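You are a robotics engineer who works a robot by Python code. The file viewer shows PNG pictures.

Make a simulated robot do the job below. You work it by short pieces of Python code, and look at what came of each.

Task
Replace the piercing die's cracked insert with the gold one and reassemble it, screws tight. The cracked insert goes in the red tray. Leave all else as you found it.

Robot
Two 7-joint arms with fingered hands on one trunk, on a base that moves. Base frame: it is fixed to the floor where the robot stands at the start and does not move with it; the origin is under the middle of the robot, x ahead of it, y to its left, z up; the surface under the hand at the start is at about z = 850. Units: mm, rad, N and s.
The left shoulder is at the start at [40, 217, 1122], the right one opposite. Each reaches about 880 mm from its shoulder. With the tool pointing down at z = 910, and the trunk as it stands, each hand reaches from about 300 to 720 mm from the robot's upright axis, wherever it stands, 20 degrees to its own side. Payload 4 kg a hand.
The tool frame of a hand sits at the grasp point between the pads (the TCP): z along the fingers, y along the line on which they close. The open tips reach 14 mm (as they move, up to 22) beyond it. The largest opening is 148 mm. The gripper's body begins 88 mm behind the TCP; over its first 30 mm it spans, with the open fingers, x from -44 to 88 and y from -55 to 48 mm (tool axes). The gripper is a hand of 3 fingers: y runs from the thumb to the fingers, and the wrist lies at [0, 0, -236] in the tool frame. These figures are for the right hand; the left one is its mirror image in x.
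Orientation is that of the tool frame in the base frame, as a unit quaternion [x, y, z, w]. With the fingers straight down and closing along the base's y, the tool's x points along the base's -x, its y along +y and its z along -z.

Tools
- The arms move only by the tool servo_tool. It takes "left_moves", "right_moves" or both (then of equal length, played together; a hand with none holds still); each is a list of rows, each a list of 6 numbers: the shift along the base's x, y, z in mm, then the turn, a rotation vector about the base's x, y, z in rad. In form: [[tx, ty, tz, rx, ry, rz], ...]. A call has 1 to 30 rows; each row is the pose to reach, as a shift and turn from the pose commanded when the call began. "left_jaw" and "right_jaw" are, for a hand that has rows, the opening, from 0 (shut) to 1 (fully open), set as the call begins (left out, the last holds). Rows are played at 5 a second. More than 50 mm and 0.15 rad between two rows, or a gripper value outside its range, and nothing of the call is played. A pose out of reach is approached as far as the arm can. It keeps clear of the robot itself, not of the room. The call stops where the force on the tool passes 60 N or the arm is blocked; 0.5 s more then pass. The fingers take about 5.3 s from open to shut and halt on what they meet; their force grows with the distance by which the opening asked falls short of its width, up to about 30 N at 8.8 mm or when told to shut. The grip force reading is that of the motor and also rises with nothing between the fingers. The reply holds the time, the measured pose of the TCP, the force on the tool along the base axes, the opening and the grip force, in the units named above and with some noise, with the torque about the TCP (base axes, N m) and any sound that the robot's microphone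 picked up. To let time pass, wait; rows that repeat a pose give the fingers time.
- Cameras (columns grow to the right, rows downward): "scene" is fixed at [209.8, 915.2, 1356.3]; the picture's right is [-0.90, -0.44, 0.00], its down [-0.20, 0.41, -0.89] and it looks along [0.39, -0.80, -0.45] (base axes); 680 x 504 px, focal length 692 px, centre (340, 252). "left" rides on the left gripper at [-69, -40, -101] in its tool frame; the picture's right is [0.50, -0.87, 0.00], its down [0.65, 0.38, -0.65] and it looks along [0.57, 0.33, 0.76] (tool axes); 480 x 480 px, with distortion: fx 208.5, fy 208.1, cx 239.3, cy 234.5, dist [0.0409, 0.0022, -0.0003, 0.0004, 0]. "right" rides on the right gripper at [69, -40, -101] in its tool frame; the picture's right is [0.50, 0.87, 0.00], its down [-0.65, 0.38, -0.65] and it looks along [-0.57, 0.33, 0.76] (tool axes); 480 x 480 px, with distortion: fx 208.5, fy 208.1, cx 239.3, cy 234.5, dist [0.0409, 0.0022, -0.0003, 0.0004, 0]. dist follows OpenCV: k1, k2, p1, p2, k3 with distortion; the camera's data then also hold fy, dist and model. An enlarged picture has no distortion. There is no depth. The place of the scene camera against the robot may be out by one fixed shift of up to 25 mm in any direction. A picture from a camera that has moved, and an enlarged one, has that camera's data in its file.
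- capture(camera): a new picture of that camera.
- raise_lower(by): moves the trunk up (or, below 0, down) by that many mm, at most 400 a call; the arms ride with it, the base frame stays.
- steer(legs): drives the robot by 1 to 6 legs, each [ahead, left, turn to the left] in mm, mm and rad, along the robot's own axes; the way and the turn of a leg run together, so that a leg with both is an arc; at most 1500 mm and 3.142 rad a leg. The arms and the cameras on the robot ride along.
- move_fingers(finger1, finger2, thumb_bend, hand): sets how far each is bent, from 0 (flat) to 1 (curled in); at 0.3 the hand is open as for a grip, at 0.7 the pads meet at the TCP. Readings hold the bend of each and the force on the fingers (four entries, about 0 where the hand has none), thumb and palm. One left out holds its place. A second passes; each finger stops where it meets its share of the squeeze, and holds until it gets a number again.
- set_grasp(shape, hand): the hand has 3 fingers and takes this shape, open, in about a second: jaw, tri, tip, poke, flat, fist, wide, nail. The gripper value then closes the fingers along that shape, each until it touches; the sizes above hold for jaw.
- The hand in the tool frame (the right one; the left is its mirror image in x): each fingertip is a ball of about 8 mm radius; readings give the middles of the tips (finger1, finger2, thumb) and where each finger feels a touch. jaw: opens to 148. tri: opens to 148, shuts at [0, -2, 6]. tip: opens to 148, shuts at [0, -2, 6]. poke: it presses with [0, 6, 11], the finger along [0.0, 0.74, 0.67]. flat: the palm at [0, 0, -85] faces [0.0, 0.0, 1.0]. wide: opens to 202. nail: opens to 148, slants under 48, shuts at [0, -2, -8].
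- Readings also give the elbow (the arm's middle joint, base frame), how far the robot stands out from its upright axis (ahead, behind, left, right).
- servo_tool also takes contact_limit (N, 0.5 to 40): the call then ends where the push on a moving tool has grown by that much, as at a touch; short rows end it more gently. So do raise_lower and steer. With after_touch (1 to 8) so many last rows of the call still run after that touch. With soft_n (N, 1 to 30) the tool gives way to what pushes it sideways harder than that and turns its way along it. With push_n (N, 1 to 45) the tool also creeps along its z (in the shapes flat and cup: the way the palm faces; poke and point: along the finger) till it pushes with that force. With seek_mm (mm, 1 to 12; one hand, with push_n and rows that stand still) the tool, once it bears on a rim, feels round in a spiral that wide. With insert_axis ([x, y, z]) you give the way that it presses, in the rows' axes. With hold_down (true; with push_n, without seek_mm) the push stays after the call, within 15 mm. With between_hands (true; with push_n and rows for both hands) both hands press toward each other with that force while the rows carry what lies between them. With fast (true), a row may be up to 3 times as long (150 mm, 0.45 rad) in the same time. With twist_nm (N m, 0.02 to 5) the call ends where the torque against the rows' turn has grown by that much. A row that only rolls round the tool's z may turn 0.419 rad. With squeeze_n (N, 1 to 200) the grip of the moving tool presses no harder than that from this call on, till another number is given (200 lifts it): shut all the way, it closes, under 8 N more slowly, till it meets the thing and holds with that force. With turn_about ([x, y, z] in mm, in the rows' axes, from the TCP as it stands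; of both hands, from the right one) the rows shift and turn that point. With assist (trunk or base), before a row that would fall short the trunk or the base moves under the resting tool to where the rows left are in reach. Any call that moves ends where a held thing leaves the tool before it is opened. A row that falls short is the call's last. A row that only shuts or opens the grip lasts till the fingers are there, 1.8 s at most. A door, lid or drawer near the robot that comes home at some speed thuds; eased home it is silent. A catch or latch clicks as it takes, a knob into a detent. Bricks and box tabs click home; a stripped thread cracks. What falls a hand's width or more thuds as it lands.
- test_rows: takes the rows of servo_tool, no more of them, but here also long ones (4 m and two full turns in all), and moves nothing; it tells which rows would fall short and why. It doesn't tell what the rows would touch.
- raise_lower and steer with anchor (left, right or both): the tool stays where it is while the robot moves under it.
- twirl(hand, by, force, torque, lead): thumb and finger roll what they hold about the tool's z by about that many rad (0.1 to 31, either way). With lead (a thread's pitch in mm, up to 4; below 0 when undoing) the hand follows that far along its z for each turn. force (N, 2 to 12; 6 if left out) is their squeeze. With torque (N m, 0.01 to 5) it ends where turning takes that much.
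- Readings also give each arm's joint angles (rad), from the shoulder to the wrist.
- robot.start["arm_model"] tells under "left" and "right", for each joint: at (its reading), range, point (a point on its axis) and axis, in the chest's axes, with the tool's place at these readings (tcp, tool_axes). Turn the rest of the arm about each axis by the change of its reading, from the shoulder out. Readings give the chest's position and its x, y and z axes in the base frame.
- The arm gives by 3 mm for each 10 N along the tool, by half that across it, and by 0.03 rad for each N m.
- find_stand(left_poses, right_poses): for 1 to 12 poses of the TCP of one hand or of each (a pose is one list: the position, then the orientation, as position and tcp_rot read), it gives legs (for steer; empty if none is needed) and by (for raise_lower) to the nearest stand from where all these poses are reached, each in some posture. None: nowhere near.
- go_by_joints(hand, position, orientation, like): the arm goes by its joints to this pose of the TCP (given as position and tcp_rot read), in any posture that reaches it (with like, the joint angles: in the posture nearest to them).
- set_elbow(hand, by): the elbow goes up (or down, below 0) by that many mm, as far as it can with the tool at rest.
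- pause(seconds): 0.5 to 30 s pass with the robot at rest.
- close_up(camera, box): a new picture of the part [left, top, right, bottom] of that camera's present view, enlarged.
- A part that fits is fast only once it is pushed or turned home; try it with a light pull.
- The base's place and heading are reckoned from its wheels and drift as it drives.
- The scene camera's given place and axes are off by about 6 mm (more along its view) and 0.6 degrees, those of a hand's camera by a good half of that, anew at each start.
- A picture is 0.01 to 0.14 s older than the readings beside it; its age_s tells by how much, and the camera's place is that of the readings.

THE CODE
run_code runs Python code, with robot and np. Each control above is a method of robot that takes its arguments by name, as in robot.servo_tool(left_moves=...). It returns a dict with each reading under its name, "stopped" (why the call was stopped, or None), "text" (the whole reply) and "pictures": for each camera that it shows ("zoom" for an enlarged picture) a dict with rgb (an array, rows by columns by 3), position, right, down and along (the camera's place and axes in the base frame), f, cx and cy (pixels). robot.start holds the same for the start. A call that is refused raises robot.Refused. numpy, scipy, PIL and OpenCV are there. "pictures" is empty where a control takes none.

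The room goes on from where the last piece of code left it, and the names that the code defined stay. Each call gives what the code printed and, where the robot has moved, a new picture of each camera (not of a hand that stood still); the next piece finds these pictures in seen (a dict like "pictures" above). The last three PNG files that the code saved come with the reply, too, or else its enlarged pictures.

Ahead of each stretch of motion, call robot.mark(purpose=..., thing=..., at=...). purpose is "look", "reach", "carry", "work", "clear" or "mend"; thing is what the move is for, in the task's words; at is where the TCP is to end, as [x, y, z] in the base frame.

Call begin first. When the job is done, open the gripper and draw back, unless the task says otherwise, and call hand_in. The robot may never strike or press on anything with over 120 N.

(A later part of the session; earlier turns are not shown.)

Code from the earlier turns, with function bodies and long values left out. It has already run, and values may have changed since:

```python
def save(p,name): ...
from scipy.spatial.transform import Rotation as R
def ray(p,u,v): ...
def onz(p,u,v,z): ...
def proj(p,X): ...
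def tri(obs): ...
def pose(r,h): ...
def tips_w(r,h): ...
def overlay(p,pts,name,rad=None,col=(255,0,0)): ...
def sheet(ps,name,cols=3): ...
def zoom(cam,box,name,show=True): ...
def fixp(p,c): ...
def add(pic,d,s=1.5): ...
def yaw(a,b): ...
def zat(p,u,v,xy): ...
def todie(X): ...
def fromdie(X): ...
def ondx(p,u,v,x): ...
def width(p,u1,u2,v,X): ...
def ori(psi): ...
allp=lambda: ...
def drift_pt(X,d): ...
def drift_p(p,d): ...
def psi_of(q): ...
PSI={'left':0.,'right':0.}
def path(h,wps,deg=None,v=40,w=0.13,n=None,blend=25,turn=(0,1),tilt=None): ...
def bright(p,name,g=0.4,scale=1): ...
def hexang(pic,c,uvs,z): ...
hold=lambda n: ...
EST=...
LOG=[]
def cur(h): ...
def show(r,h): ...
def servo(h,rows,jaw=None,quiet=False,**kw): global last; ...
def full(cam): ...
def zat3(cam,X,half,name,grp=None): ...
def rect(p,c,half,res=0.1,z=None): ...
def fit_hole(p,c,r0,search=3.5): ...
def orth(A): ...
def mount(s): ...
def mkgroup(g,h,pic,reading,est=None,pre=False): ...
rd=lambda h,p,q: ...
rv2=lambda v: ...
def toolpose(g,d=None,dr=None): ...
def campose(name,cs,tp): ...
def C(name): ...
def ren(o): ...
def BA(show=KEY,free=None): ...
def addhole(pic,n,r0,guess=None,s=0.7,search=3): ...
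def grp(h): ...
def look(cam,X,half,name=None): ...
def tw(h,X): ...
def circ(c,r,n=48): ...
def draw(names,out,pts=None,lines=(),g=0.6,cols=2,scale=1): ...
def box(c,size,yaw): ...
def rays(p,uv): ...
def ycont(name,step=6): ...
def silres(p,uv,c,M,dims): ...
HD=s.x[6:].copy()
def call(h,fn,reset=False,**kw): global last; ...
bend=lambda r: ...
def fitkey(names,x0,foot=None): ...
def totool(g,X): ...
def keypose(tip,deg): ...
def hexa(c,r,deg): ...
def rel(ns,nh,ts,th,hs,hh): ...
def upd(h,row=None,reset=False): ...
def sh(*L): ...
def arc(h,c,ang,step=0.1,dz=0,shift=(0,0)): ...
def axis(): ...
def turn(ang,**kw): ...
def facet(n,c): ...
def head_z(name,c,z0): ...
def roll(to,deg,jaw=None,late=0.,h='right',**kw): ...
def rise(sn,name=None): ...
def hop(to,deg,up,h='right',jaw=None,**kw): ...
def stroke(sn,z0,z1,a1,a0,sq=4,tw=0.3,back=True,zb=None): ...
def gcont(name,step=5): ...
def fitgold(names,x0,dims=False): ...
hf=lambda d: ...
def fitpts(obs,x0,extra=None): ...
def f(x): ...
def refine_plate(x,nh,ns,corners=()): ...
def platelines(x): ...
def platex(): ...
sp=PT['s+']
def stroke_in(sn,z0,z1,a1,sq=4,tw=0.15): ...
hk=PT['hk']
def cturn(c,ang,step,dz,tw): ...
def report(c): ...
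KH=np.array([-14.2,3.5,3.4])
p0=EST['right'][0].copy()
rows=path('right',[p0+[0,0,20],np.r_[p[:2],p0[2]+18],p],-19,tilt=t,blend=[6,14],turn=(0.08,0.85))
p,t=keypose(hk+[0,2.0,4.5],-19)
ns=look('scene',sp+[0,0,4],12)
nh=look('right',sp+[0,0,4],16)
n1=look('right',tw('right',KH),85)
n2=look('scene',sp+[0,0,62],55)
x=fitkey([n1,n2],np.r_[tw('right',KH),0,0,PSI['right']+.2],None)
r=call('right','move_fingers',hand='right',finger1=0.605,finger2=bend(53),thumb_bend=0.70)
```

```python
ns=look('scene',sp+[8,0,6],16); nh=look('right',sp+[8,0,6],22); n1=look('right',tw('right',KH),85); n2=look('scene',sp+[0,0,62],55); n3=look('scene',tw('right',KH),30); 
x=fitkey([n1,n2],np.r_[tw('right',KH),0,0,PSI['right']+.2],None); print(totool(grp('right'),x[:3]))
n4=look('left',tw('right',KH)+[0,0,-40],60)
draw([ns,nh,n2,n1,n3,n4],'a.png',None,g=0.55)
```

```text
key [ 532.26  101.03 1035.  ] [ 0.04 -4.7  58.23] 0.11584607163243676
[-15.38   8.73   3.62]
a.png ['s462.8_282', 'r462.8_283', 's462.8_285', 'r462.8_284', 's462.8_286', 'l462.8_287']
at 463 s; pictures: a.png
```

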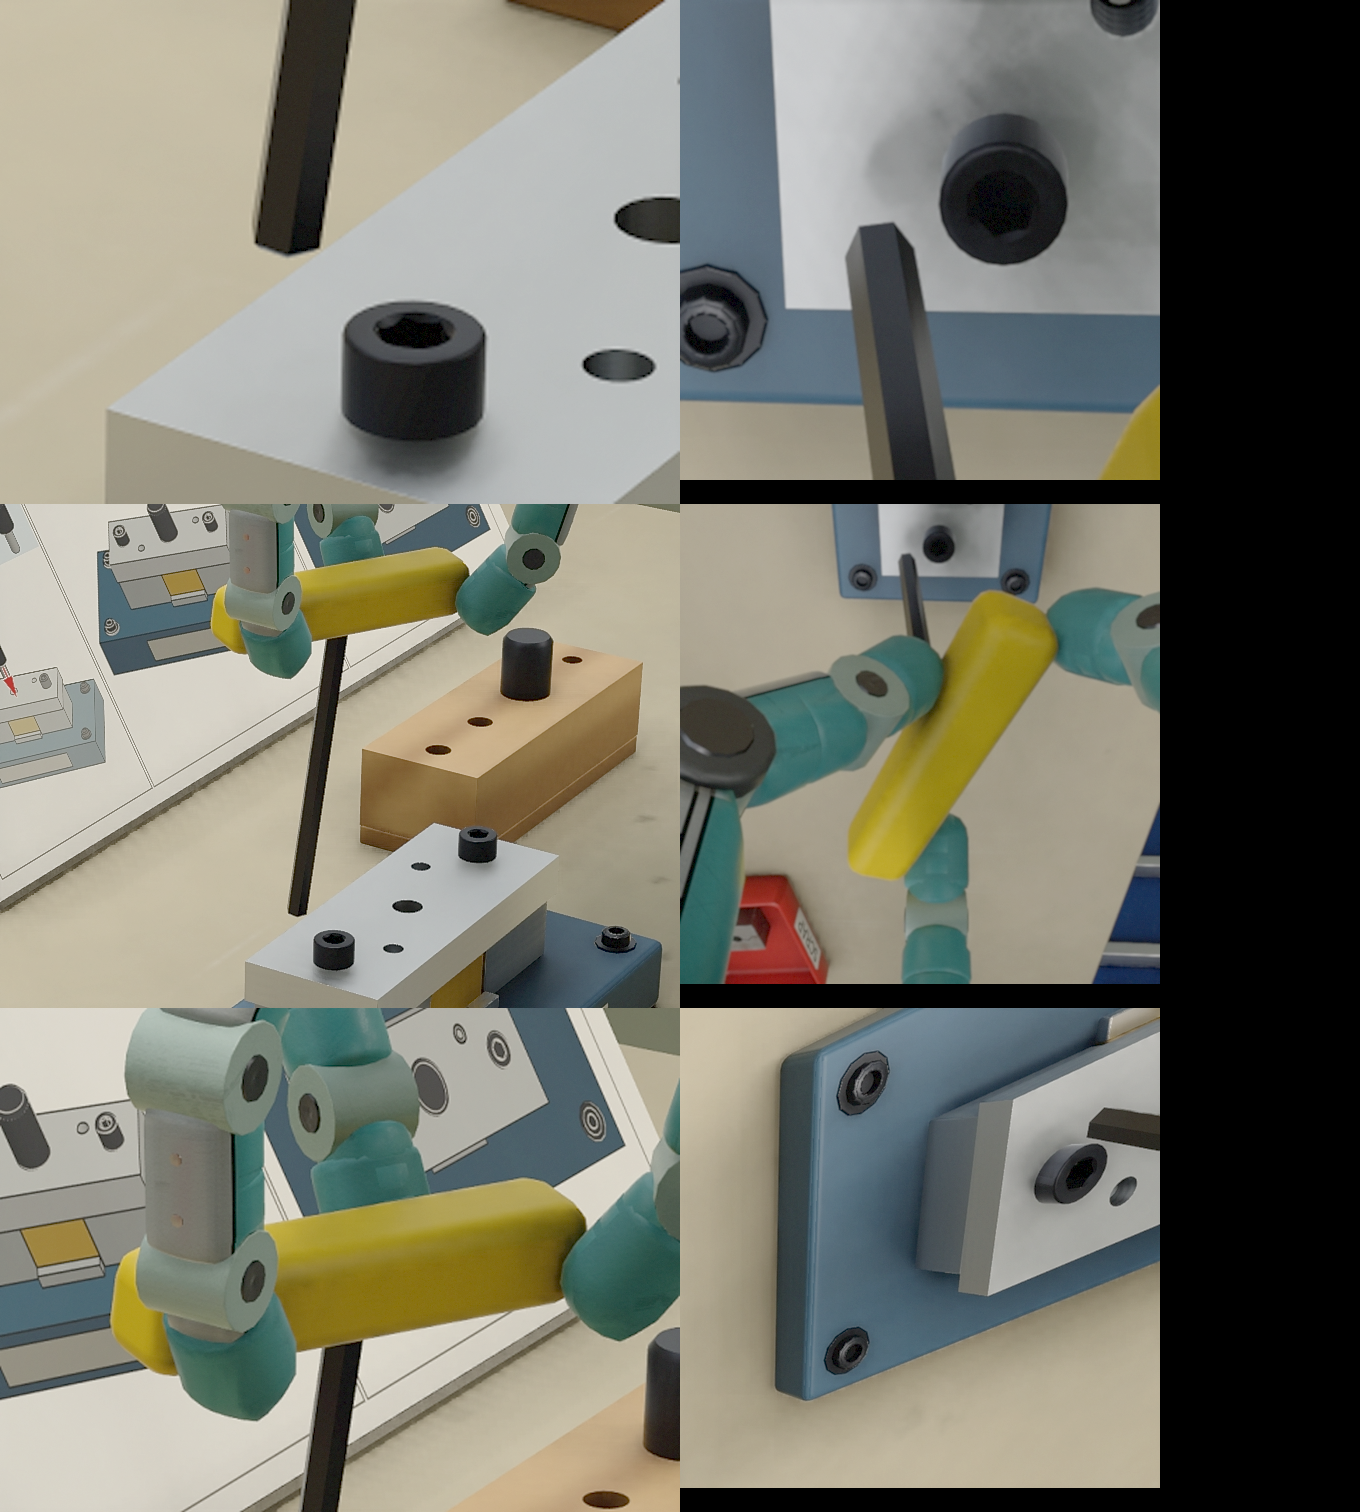

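```python
for l in LOG[-42:]:
    T=np.array(l['right_fingertips']); print(l['time'],'r',np.round(np.hypot(T[:,0],T[:,1]),1),'ang',np.round(np.degrees(np.arctan2(T[:2,0],T[:2,1]))),'z',T[:,2],l['right_bend'],np.array(l['right_finger forces'])[[0,1,4]],l['right_moment'][2],'mf' if 'right_mean force' in l else '')
n1b=look('right',tw('right',KH),85); n2b=look('scene',sp+[0,0,62],55)
x=fitkey([n1b,n2b],x,None); print(totool(grp('right'),x[:3]))
```

```text
374.0 r [32.  55.3 26.9] ang [ 60. -59.] z [5.6 5.1 5.5] [0.57, 0.44, 0.59] [0.  0.  0.1] 0.0 mf
375.8 r [32.  55.3 25.7] ang [ 60. -59.] z [5.6 5.1 6.3] [0.57, 0.44, 0.6] [0.1 0.  0.1] 0.01 
377.1 r [24.7 54.1 11.6] ang [ 56. -60.] z [7.3 5.3 6.5] [0.61, 0.45, 0.68] [11.   2.8 13.6] 0.01 mf
379.5 r [23.7 54.1 11.6] ang [ 57. -60.] z [6.2 5.3 6.5] [0.61, 0.45, 0.68] [11.   2.8 13.9] 0.01 
386.3 r [23.7 54.1 11.6] ang [ 57. -60.] z [6.2 5.3 6.5] [0.61, 0.45, 0.68] [11.1  2.9 14. ] -0.01 
389.5 r [23.7 54.1 11.6] ang [ 57. -60.] z [6.2 5.3 6.5] [0.61, 0.45, 0.68] [11.2  2.8 14. ] 0.01 
390.7 r [23.7 54.1 11.6] ang [ 57. -60.] z [6.2 5.3 6.5] [0.61, 0.45, 0.68] [11.3  3.  13.9] -0.01 
391.6 r [23.7 54.1 11.6] ang [ 57. -60.] z [6.2 5.3 6.5] [0.61, 0.45, 0.68] [11.3  3.1 14.3] 0.0 
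396.5 r [23.7 54.1 11.6] ang [ 57. -60.] z [6.2 5.3 6.5] [0.61, 0.45, 0.68] [11.4  3.2 14.1] 0.05 
402.8 r [23.7 54.1 11.6] ang [ 57. -60.] z [6.2 5.3 6.5] [0.61, 0.45, 0.68] [11.2  3.  14.1] 0.05 
407.4 r [24.2 55.7 12.4] ang [ 54. -60.] z [6.8 7.  7. ] [0.61, 0.44, 0.69] [ 7.   5.1 12.2] 0.2 
410.1 r [23.7 54.5 11.5] ang [ 59. -59.] z [5.8 4.5 6. ] [0.62, 0.45, 0.68] [ 5.3  7.7 13.6] 0.32 
411.1 r [25.  54.9 11.9] ang [ 59. -55.] z [7.6 7.8 8. ] [0.6, 0.45, 0.7] [4.2 1.3 5.3] 0.01 
412.2 r [23.7 56.6 12. ] ang [ 58. -61.] z [5.  5.3 5.6] [0.62, 0.44, 0.67] [ 7.4  3.3 10.3] 0.05 
418.3 r [25.3 51.6 11.7] ang [ 57. -56.] z [8.4 6.  8.5] [0.6, 0.46, 0.7] [5.3 1.6 7.1] 0.03 
419.8 r [24.8 56.  11.7] ang [ 57. -59.] z [6.8 5.3 6.9] [0.6, 0.44, 0.69] [3.5 1.  4.4] 0.01 
421.0 r [25.7 65.5  8.8] ang [ 54. -60.] z [6.3 4.9 6.9] [0.6, 0.39, 0.7] [ 8.7  2.4 10.9] -0.02 
421.9 r [25.8 50.9 10.9] ang [ 59. -58.] z [4.8 5.4 6.2] [0.6, 0.47, 0.69] [6.2 2.9 9.2] 0.01 mf
423.6 r [25.5 50.3 10.9] ang [ 58. -56.] z [5.7 6.8 6.2] [0.6, 0.47, 0.69] [6.4 3.  9.3] 0.05 
424.6 r [26.9 50.3 10.9] ang [ 56. -56.] z [6.1 6.8 6.2] [0.6, 0.47, 0.69] [6.5 2.9 9.5] -0.01 
425.6 r [26.2 48.9 12.6] ang [ 59. -58.] z [7.2 6.1 6.2] [0.6, 0.48, 0.69] [4.7 1.5 6.1] -0.02 
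427.1 r [27.  50.9 15.3] ang [ 58. -58.] z [6.7 5.7 5.7] [0.6, 0.47, 0.67] [0.1 1.2 1.3] 0.05 mf
428.0 r [27.1 55.6 18. ] ang [ 60. -59.] z [6.1 6.3 6.3] [0.59, 0.44, 0.65] [0. 0. 0.] -0.01 
429.2 r [23.3 52.4 12.4] ang [ 60. -62.] z [6.2 5.4 5.6] [0.61, 0.46, 0.67] [11.1  3.4 13.8] 0.05 mf
430.3 r [22.5 52.4 12.4] ang [ 63. -62.] z [6.2 5.4 5.6] [0.62, 0.46, 0.67] [11.4  4.2 14.7] 0.04 
436.3 r [23.8 55.5 12.6] ang [ 60. -58.] z [6.  5.9 7. ] [0.61, 0.45, 0.69] [2.2 3.  6.3] 0.14 
437.3 r [24.2 56.4 11. ] ang [ 51. -57.] z [6.4 4.  6.5] [0.61, 0.44, 0.69] [ 9.   9.2 21.5] 0.43 mf
440.1 r [24.6 55.7 11. ] ang [ 53. -56.] z [5.4 4.7 6.5] [0.61, 0.45, 0.69] [ 8.4  9.  21.8] 0.42 
441.8 r [24.7 56.2  9.3] ang [ 50. -58.] z [6.8 3.7 5.1] [0.61, 0.44, 0.69] [10.   7.3 17. ] 0.21 
443.4 r [25.  58.3  9.1] ang [ 48. -59.] z [6.1 5.2 5.8] [0.62, 0.43, 0.69] [ 6.6  5.8 12.5] 0.26 mf
444.2 r [24.4 49.7 14. ] ang [ 67. -59.] z [6.3 5.8 7.6] [0.61, 0.47, 0.69] [ 8.5  3.8 12.4] 0.04 
445.3 r [23.  53.6 12.5] ang [ 56. -59.] z [6.5 6.2 6.9] [0.61, 0.45, 0.69] [ 9.3  2.4 11.6] 0.01 mf
447.0 r [23.6 51.7 12.5] ang [ 58. -59.] z [6.2 7.3 6.9] [0.61, 0.46, 0.69] [ 8.3  3.  11.3] -0.02 
449.7 r [23.6 51.7 12.5] ang [ 58. -59.] z [6.2 7.3 6.9] [0.61, 0.46, 0.69] [ 8.2  2.9 11.2] 0.02 
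451.2 r [23.6 51.7 12.5] ang [ 58. -59.] z [6.2 7.3 6.9] [0.61, 0.46, 0.69] [ 8.4  3.  11.4] 0.01 
451.9 r [23.6 51.7 12.5] ang [ 58. -59.] z [6.2 7.3 6.9] [0.61, 0.46, 0.69] [ 8.4  3.  11.4] -0.01 
457.5 r [21.7 52.2 13.6] ang [ 53. -57.] z [7.2 6.  6.7] [0.63, 0.46, 0.69] [1.  5.3 7.6] 0.31 
458.4 r [18.3 54.9 11.3] ang [ 35. -58.] z [5.3 5.9 6.8] [0.65, 0.45, 0.69] [ 2.7 10.  15.3] 0.59 mf
459.6 r [32.4 53.9 12. ] ang [ 68. -56.] z [5.9 5.7 6.3] [0.57, 0.45, 0.68] [4.  2.  5.7] 0.0 
460.6 r [18.5 53.2 14.8] ang [ 47. -62.] z [4.2 5.9 6. ] [0.65, 0.45, 0.67] [ 8.7  2.9 11.1] 0.0 mf
461.8 r [32.5 57.   8.7] ang [ 64. -54.] z [8.9 6.5 8. ] [0.56, 0.44, 0.7] [5.  2.4 7.3] 0.01 
462.8 r [32.3 51.   7.5] ang [ 53. -59.] z [8.6 5.  6.1] [0.56, 0.46, 0.7] [ 7.8  4.2 11.8] 0.01 mf
key [ 532.25  101.03 1035.  ] [ 0.16 -4.7  58.2 ] 0.1039597144406299
[-15.37   8.74   3.62]
at 463 s; pictures: 966_zoom.png, 968_zoom.png
```

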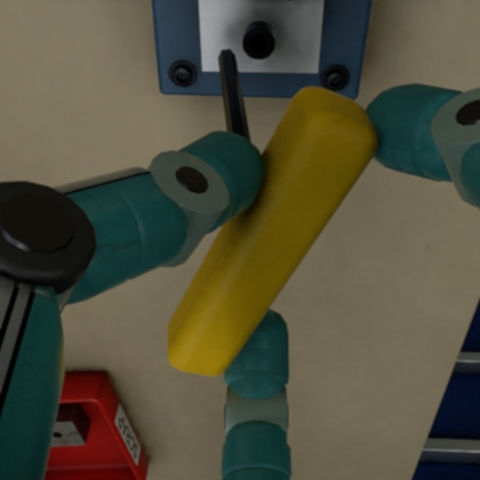

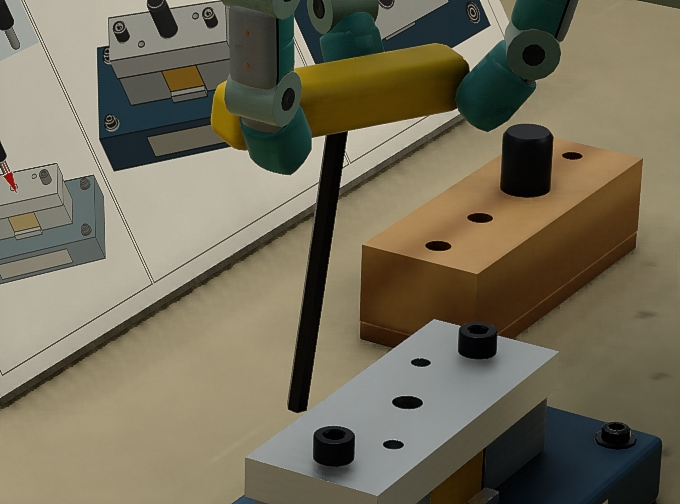

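```python
import linecache
d=rel(ns,nh,(288,244),(200.5,253),(414,330),(323.5,203.5))
tip=sp-d; KT=totool(grp('right'),tip); KH=np.array([-15.4,8.7,3.6]); print(tip,KT,np.linalg.norm(KT-KH))
assert abs(np.linalg.norm(KT-KH)-108.3)<1.5
p,t=keypose(hk+[0,2.0,5],-14); print(p,t)
robot.mark(purpose='carry',thing='hex key back to its hole in the block',at=list(map(float,p)))
p0=EST['right'][0].copy()
rows=path('right',[p0+[2,-15,11],np.r_[p[:2],p0[2]+4],p],-14,tilt=t,blend=[8,14],turn=(0.05,0.85),n=18)
r=servo('right',rows)
ns=look('scene',hk+[0,0,4],12); nh=look('right',hk+[0,0,2],18); n1=look('right',tw('right',KH),85); n2=look('scene',hk+[0,0,62],50)
x=fitkey([n1,n2],np.r_[tw('right',KH),0,0,PSI['right']+.1],None); print(totool(grp('right'),x[:3]))
draw([ns,nh,n2,n1],'a.png',None,g=0.6)
```

```text
tip [545.72  97.75 927.04] [0.0, 0.0] hole [533.45  96.73 920.48] [0.1, 0.1] hole-tip [-12.27  -1.02  -6.57]
[545.65  98.06 927.26] [-22.15   0.62 111.71] 108.62488042111146
[ 550.95 -237.32 1007.12] [0.09 0.04 0.  ]
t=467.9 stop=None | right pos [ 550.6 -236.2 1009.6] est [ 550.62 -236.26 1009.46] psi -14.0 lean [-43.44  87.94] F [0.1, 0.1, -0.8] M [0.02, -0.03, 0.0] 
    w 22.8 gf 11.8 [7.6, 4.2, 0.1, 0.1, 11.7, 0.0] tips [[25.9, 19.3, 8.6], [-43.8, 26.2, 5.0], [0.0, -7.5, 6.1]] bend [0.56, 0.47, 0.7] q [1.719, 0.923, -1.381, 1.799, -2.14, 2.265, 1.925] elbow [367.2, -443.7, 1164.5]
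   + {'right_touch': [[26.4, 14.0, 7.5], [-44.5, 20.7, 4.7], [-0.6, -1.9, 6.9]], "right joints allow a turn about the tool's z of": [1.396, -5.061]}
key [ 567.63 -231.19 1004.56] [ 1.37 -0.23 -8.73] 0.12806995388486264
[-15.21   8.88   4.02]
a.png ['s467.9_290', 'r467.9_291', 's467.9_293', 'r467.9_292']
at 468 s; pictures: scene, right, a.png
```

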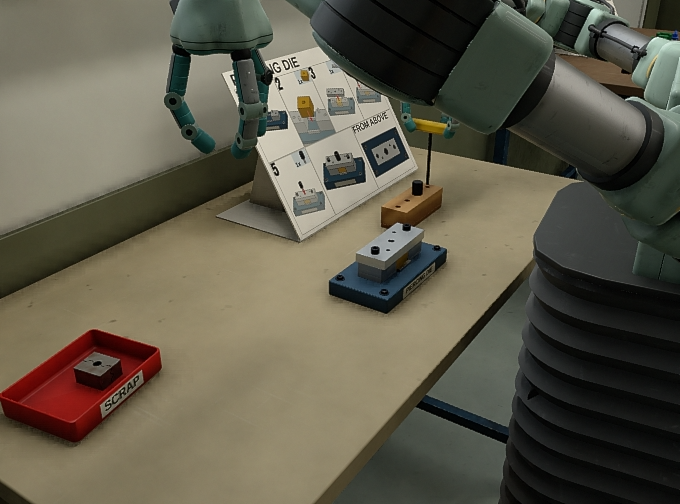

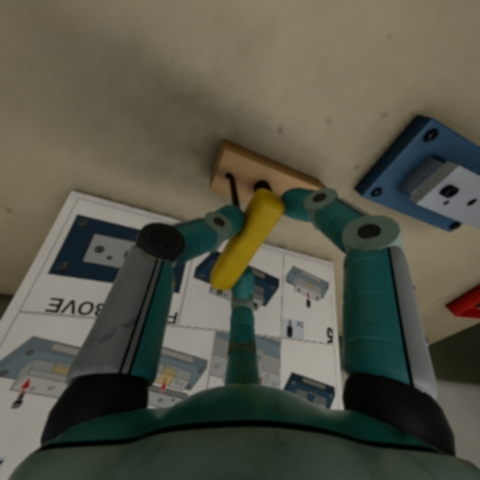

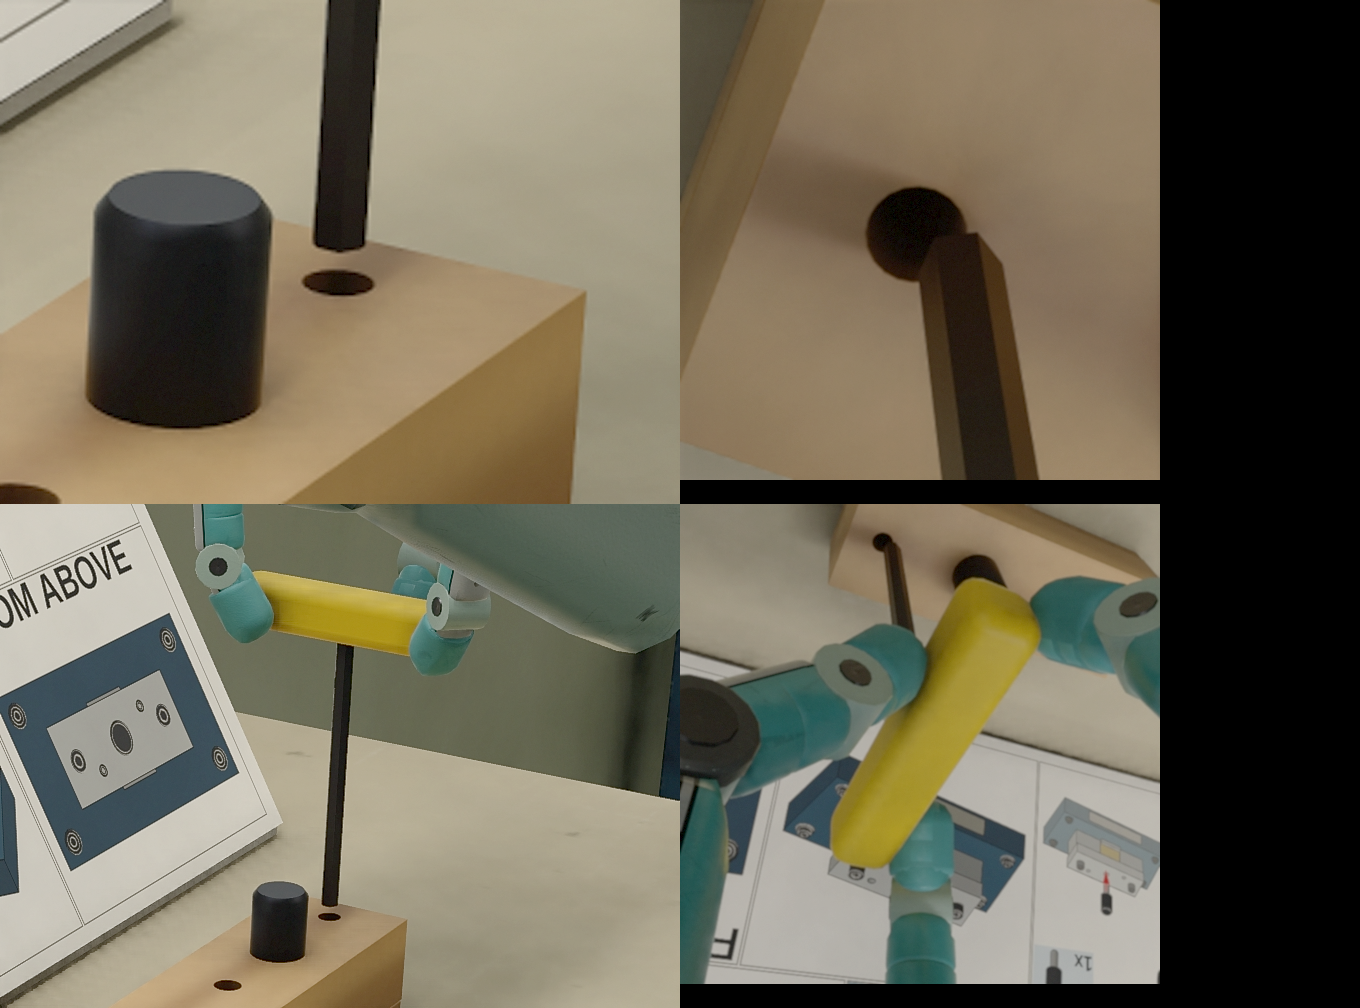

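```python
d=rel(ns,nh,(339,244),(281.5,269),(338,282.5),(236,234))
assert np.linalg.norm(d[:2])<6
dz=d[2]+1.8
robot.mark(purpose='carry',thing='hex key back into its hole in the block',at=list(map(float,EST['right'][0]+[d[0],d[1],d[2]-30])))
r=servo('right',sh([d[0]*.5,d[1]*.5,dz*.25],[d[0]*.9,d[1]*.9,dz*.6],[d[0]*.9,d[1]*.9,dz]))
ns=look('scene',hk+[0,0,4],12); nh=look('right',hk+[0,0,2],18)
draw([ns,nh],'a.png',None,g=0.5)
```

```text
tip [ 567.19 -230.7   895.91] [0.1, 0.1] hole [ 567.91 -234.01  889.74] [0.0, 0.0] hole-tip [ 0.72 -3.31 -6.17]
t=469.3 stop=None | right pos [ 551.1 -240.4 1004.4] est [ 551.18 -239.82 1004.75] psi -14.0 lean [-43.44  87.94] F [0.0, -0.2, 0.2] M [0.02, 0.01, 0.01] 
    w 22.8 gf 12.0 [7.5, 4.1, 0.1, 0.0, 11.8, 0.1] tips [[25.9, 19.3, 8.6], [-43.8, 26.2, 5.0], [0.0, -7.5, 6.1]] bend [0.56, 0.47, 0.7] q [1.709, 0.932, -1.381, 1.803, -2.142, 2.255, 1.922] elbow [368.3, -445.5, 1160.2]
   + {'right_touch': [[27.0, 14.2, 8.0], [-43.9, 19.7, 5.1], [0.1, -1.7, 6.1]], "right joints allow a turn about the tool's z of": [1.396, -5.061]}
a.png ['s469.3_294', 'r469.3_295']
at 469 s; pictures: scene, right, a.png
```

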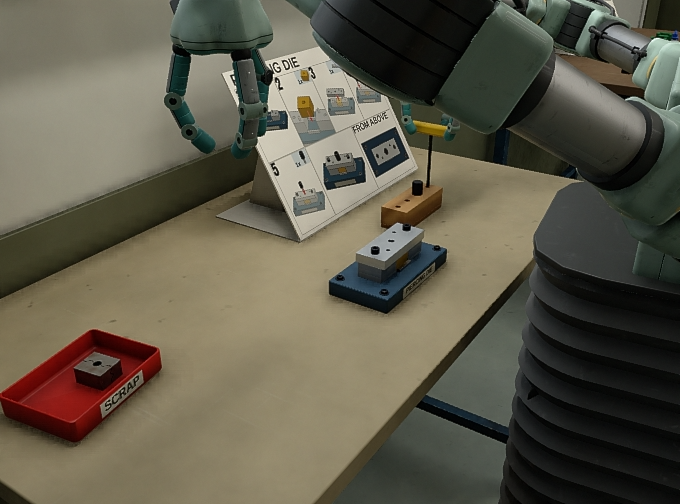

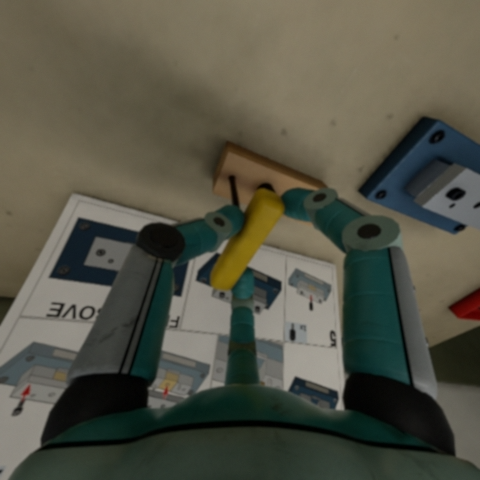

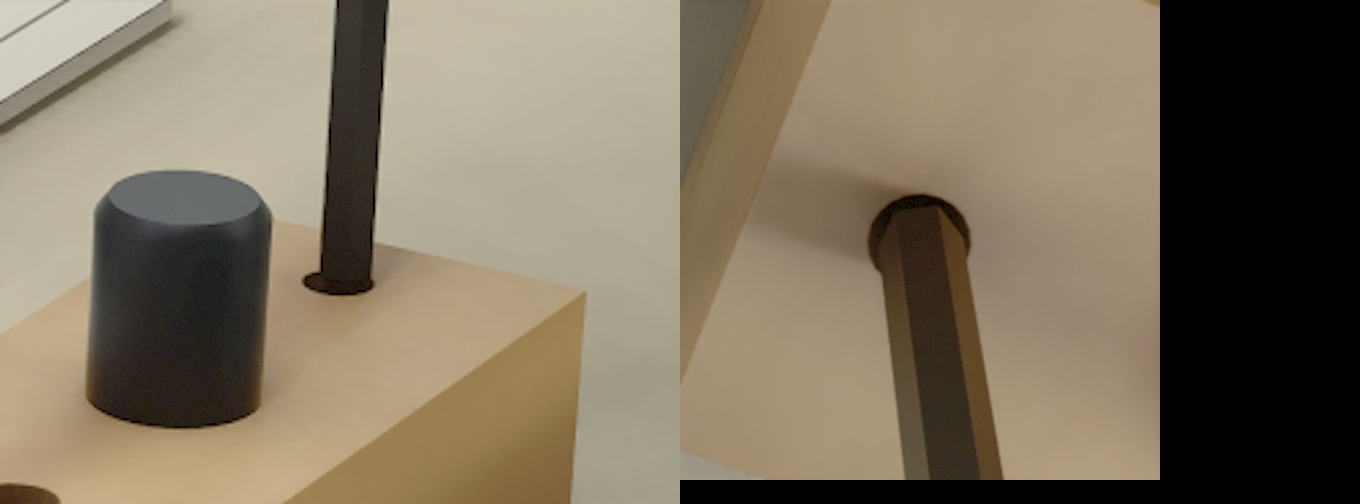

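```python
d=rel(ns,nh,(346,277),(242,243.5),(338,282.5),(239,242))
dx,dy=d[0]*.9,d[1]*.9
r=servo('right',sh([dx,dy,0],[dx,dy,-.4],[dx,dy,-1.2],[dx,dy,-2.2],[dx,dy,-3.4]))
ns=look('scene',hk+[0,0,4],12); nh=look('right',hk+[0,0,2],18)
draw([ns,nh],'a.png',None,g=0.5)
```

```text
tip [ 567.58 -233.83  890.91] [0.6, 0.6] hole [ 568.24 -233.87  889.94] [0.3, 0.3] hole-tip [ 0.66 -0.04 -0.96]
t=470.6 stop=None | right pos [ 551.8 -240.5 1000.9] est [ 551.79 -240.09 1001.19] psi -14.0 lean [-43.44  87.94] F [-0.6, 0.2, -0.4] M [0.03, 0.0, 0.01] 
    w 22.8 gf 11.6 [7.7, 4.1, 0.0, 0.0, 11.7, 0.0] tips [[25.9, 19.3, 8.6], [-43.8, 26.2, 5.0], [0.0, -7.5, 6.1]] bend [0.56, 0.47, 0.7] q [1.7, 0.935, -1.382, 1.801, -2.143, 2.246, 1.922] elbow [365.7, -447.6, 1164.0]
   + {'right_touch': [[26.3, 14.2, 7.7], [-44.1, 19.7, 4.4], [-0.3, -2.7, 5.9]], "right joints allow a turn about the tool's z of": [1.396, -5.061]}
a.png ['s470.6_296', 'r470.6_297']
at 471 s; pictures: scene, right, a.png
```

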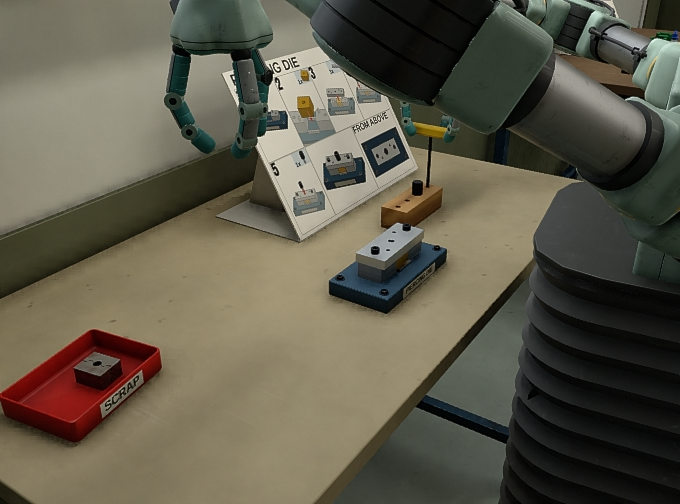

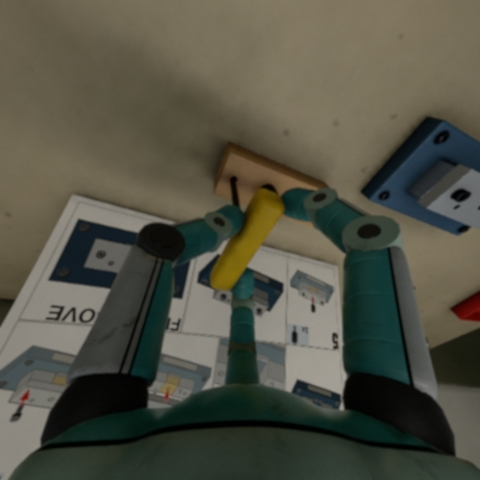

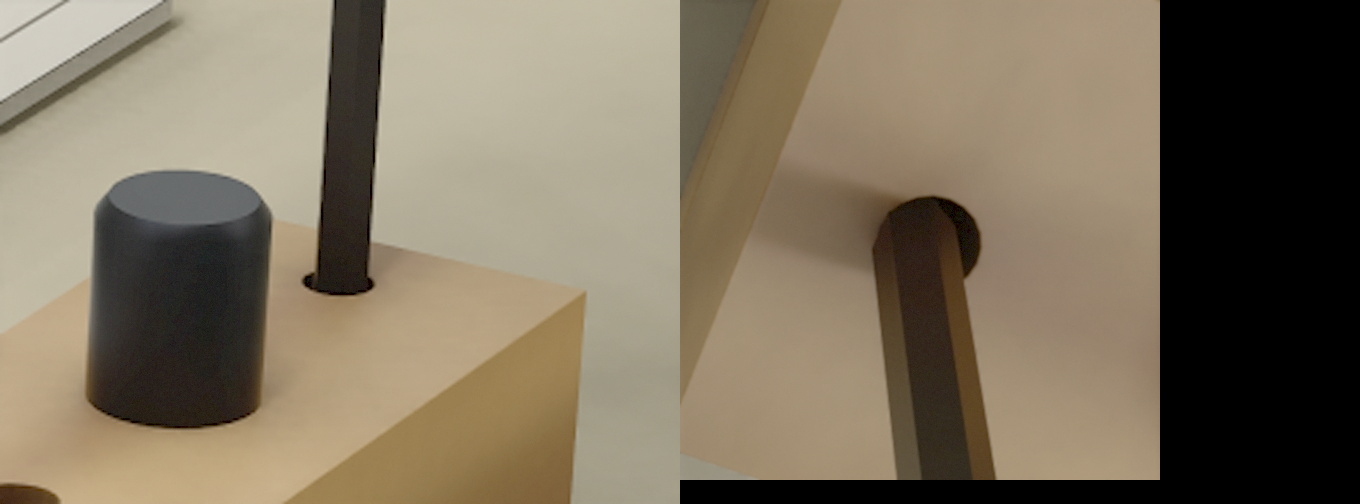

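```python
rows=[[0,0.3,-2,0,0,0],[0,0.4,-6,0,0,0],[0,0.4,-11,0,0,0],[0,0,-16,0.004,0,0],[0,-0.7,-21,0.012,0,0],[-0.2,-1.4,-25,0.02,0,0],[-0.3,-1.8,-27.5,0.025,0,0],[-0.3,-1.8,-28.7,0.025,0,0]]
r=servo('right',rows,contact_limit=6)
ns=look('scene',hk+[0,0,4],12); nh=look('right',hk+[0,0,2],18); n1=look('right',tw('right',KH),85); n2=look('scene',hk+[0,0,42],50)
x=fitkey([n1,n2],np.r_[tw('right',KH),0,0,PSI['right']+.1],hk); print(totool(grp('right'),x[:3]))
draw([ns,nh,n2,n1],'a.png',None,g=0.6)
```

```text
t=472.6 stop=None | right pos [ 551.5 -242.2  971.8] est [ 551.49 -242.    972.24] psi -13.8 lean [-34.74 110.84] F [-0.9, 0.4, -0.5] M [0.01, -0.02, 0.0] 
    w 22.8 gf 11.4 [7.6, 4.3, 0.1, 0.0, 11.8, 0.0] tips [[25.9, 19.3, 8.6], [-43.8, 26.2, 5.0], [0.0, -7.5, 6.1]] bend [0.56, 0.47, 0.7] q [1.613, 0.963, -1.353, 1.833, -2.142, 2.164, 1.96] elbow [362.1, -457.4, 1138.6]
   + {'right_touch': [[26.8, 14.4, 8.4], [-43.9, 20.4, 5.2], [-0.3, -2.2, 6.5]], "right joints allow a turn about the tool's z of": [1.571, -5.061]}
key [ 568.69 -236.8   967.3 ] [ 4.02 -0.95 -8.68] 0.1347313131017973
[-15.32   8.92   4.01]
a.png ['s472.6_298', 'r472.6_299', 's472.6_301', 'r472.6_300']
at 473 s; pictures: scene, right, a.png
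```

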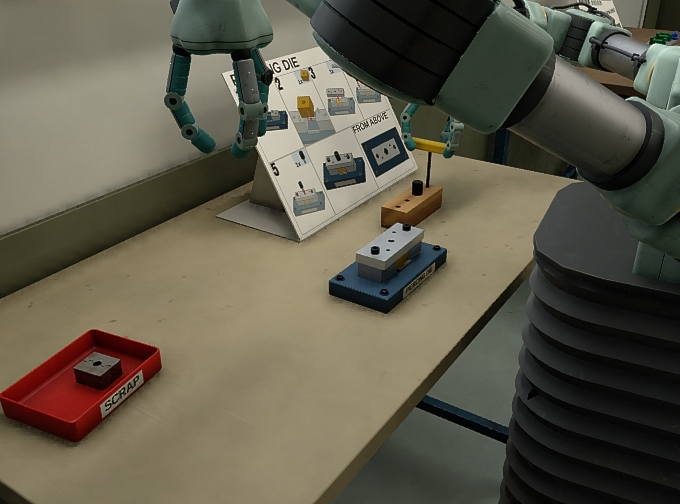

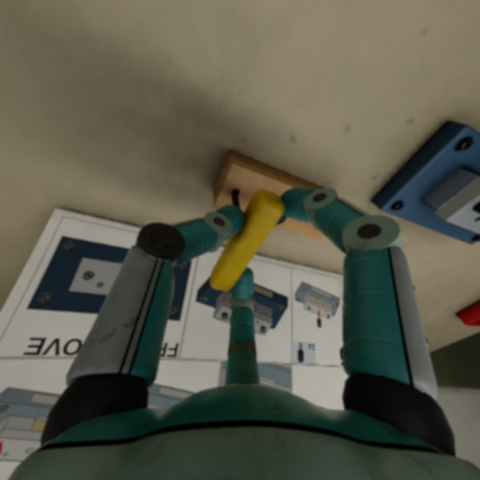

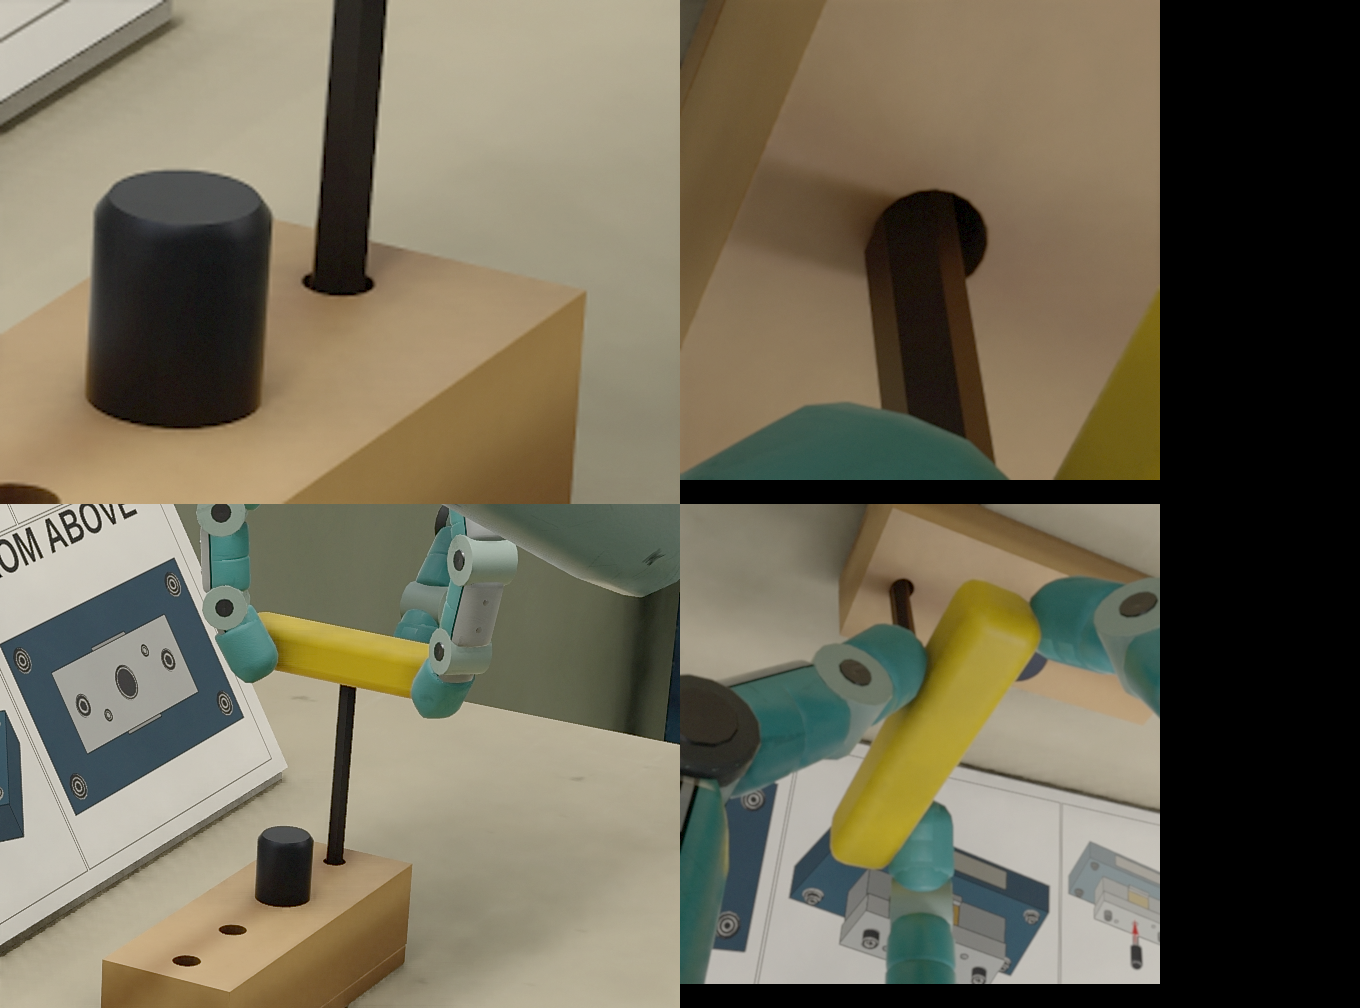

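```python
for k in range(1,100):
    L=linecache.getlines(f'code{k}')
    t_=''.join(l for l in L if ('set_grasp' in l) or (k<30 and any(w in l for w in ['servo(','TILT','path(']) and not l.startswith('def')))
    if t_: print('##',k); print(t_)
for l in LOG[:18]:
    print(l['time'],l['right_position'],round(np.degrees(psi_of(R.from_quat(l['right_tcp_rot']))),1),l['right_shape'],l['right_gripper_width'],l['right_fingertips'],l['right_finger forces'],l['right_force'],l['stopped'])
print([ (l['time'],l['right_shape']) for l in LOG[-50:-44]])
```

```text
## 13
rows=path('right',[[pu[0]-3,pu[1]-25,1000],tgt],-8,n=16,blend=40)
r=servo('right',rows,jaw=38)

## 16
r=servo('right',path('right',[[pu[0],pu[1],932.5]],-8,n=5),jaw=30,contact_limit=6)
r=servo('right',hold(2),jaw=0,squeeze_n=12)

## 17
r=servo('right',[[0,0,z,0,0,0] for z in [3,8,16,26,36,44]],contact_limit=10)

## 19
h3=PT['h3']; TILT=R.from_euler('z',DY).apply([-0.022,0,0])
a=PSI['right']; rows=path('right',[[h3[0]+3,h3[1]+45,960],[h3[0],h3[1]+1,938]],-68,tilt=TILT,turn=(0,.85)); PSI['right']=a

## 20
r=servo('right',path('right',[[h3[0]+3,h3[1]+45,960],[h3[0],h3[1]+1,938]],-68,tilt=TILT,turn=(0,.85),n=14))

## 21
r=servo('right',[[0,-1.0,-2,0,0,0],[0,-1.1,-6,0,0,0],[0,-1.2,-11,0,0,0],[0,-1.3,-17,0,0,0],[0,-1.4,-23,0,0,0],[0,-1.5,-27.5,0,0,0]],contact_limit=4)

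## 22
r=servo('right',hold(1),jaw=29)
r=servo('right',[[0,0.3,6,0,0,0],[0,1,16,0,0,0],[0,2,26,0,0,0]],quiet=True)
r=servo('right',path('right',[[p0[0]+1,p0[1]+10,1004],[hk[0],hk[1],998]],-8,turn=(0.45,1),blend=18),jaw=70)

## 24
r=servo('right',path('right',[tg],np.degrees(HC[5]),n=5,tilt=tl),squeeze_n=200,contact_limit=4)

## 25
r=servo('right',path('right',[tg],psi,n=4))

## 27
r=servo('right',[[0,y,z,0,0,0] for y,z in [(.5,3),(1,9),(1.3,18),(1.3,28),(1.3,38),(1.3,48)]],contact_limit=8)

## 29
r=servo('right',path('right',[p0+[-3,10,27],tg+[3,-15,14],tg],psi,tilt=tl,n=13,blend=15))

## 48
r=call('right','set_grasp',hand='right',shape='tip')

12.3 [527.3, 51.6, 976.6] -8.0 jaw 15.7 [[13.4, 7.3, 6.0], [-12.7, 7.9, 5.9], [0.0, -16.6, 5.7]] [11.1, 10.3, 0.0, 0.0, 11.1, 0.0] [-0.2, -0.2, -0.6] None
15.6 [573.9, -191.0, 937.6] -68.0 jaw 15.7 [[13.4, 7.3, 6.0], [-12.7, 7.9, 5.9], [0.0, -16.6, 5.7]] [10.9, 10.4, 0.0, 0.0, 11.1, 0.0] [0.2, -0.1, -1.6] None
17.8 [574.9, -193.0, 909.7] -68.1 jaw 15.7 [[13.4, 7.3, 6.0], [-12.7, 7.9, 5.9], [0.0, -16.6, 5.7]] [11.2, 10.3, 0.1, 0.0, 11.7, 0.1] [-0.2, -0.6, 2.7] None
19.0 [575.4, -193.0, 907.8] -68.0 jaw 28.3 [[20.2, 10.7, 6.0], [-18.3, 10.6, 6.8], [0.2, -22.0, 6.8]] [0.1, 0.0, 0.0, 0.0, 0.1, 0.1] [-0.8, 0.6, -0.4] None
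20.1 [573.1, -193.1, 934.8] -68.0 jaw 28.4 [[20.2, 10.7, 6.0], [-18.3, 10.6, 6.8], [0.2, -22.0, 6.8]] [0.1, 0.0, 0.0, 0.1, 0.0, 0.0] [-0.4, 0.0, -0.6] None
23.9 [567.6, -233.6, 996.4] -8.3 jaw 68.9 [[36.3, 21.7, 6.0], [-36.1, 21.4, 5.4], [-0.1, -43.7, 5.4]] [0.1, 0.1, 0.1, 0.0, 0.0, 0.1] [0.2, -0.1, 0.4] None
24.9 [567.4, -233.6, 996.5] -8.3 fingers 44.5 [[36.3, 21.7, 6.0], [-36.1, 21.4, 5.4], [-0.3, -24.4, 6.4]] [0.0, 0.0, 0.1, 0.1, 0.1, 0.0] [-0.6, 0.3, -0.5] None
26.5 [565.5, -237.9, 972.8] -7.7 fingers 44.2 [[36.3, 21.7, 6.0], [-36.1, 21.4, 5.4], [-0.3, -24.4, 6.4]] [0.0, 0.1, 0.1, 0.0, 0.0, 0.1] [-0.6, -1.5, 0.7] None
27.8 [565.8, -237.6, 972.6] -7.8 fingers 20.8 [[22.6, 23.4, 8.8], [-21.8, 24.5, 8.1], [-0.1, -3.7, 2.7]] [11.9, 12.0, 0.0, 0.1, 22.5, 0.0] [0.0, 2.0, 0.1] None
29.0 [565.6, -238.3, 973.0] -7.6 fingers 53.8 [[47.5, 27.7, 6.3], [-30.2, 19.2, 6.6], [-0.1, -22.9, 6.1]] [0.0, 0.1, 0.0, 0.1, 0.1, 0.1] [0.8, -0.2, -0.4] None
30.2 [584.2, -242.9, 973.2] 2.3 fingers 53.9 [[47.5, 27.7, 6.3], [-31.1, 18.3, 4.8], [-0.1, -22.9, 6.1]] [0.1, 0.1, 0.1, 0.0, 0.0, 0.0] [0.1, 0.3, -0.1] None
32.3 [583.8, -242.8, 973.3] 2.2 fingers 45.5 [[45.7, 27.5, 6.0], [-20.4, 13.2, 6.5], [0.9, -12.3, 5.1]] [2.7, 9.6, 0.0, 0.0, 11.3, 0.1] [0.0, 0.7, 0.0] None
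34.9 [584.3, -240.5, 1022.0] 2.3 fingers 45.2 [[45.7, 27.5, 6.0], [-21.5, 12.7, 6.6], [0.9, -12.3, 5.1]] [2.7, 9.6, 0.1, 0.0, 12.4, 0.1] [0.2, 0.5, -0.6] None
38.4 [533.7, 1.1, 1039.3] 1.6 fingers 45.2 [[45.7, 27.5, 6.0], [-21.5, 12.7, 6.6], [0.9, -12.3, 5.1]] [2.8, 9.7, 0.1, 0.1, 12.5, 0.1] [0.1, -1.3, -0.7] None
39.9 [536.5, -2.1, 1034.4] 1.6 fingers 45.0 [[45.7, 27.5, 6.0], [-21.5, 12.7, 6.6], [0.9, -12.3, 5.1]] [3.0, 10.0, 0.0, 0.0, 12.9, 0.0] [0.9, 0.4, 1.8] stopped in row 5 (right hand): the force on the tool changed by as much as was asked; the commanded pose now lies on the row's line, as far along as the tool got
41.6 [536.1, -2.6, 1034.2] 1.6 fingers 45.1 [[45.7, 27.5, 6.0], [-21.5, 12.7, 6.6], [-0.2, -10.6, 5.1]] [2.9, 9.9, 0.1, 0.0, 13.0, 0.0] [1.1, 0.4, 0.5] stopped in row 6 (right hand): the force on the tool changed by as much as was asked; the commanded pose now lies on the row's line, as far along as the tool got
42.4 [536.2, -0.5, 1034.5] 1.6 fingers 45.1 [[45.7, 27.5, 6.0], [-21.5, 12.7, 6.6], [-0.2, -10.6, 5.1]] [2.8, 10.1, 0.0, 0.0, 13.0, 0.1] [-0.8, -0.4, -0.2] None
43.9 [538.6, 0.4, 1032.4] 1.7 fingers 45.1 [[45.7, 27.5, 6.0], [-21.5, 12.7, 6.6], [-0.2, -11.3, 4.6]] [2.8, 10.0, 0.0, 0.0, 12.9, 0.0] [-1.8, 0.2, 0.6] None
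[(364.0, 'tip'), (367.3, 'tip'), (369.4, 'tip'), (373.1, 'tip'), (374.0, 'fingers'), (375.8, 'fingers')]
at 473 s; pictures: none, as the robot has not moved
```

```python
print([(l['right_gripper_width'],l['right_fingertips']) for l in LOG if l['time'] in (369.4,373.1)])
p0=EST['right'][0].copy()
robot.mark(purpose='clear',thing='hex key',at=list(map(float,p0+[0,0,30])))
r=call('right','move_fingers',hand='right',finger1=bend(43),finger2=bend(62),thumb_bend=bend(18))
assert max(r['right_finger forces'])<1
r=servo('right',sh([0,-.3,5],[0,-.6,16],[0,-.6,29]))
n1=look('right',np.r_[hk[:2],967],85); n2=look('scene',hk+[0,0,52],55)
xk=fitkey([n1,n2],x,hk)
draw([n2,n1],'a.png',None,g=0.6)
```

```text
[(20.8, [[16.4, 9.7, 5.9], [-15.1, 7.2, 6.2], [0.6, -18.3, 6.1]]), (93.0, [[47.5, 27.0, 6.3], [-46.8, 27.0, 5.9], [0.3, -54.2, 5.6]])]
t=473.7 stop=None | right pos [ 551.3 -242.3  971.8] est [ 551.44 -242.08  972.13] psi -13.9 lean [-34.62 110.86] F [-0.1, 0.15, 0.23] M [-0.02, 0.01, 0.01] 
    w 41.0 gf 0.0 [0.1, 0.1, 0.0, 0.1, 0.0, 0.0] tips [[36.4, 22.3, 5.7], [-55.4, 31.5, 6.1], [0.4, -19.4, 6.4]] bend [0.51, 0.4, 0.63] q [1.613, 0.963, -1.353, 1.833, -2.142, 2.166, 1.96] elbow [362.1, -457.4, 1138.6]
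t=474.8 stop=None | right pos [ 551.2 -242.1  999. ] est [ 551.25 -242.22  999.43] psi -14.0 lean [-36.74 109.16] F [0.5, 0.0, -0.6] M [-0.03, -0.03, -0.04] 
    w 40.7 gf 0.1 [0.1, 0.0, 0.0, 0.0, 0.0, 0.0] tips [[36.4, 22.3, 5.7], [-55.4, 31.5, 6.1], [0.4, -19.4, 6.4]] bend [0.51, 0.4, 0.63] q [1.684, 0.953, -1.361, 1.805, -2.131, 2.229, 1.922] elbow [358.6, -451.0, 1159.3]
   + {"right joints allow a turn about the tool's z of": [1.396, -5.061]}
key [ 566.64 -237.76  966.91] [ 3.83 -0.5  -7.73] 0.17202844136407158
a.png ['s474.8_303', 'r474.8_302']
at 475 s; pictures: scene, right, a.png
```

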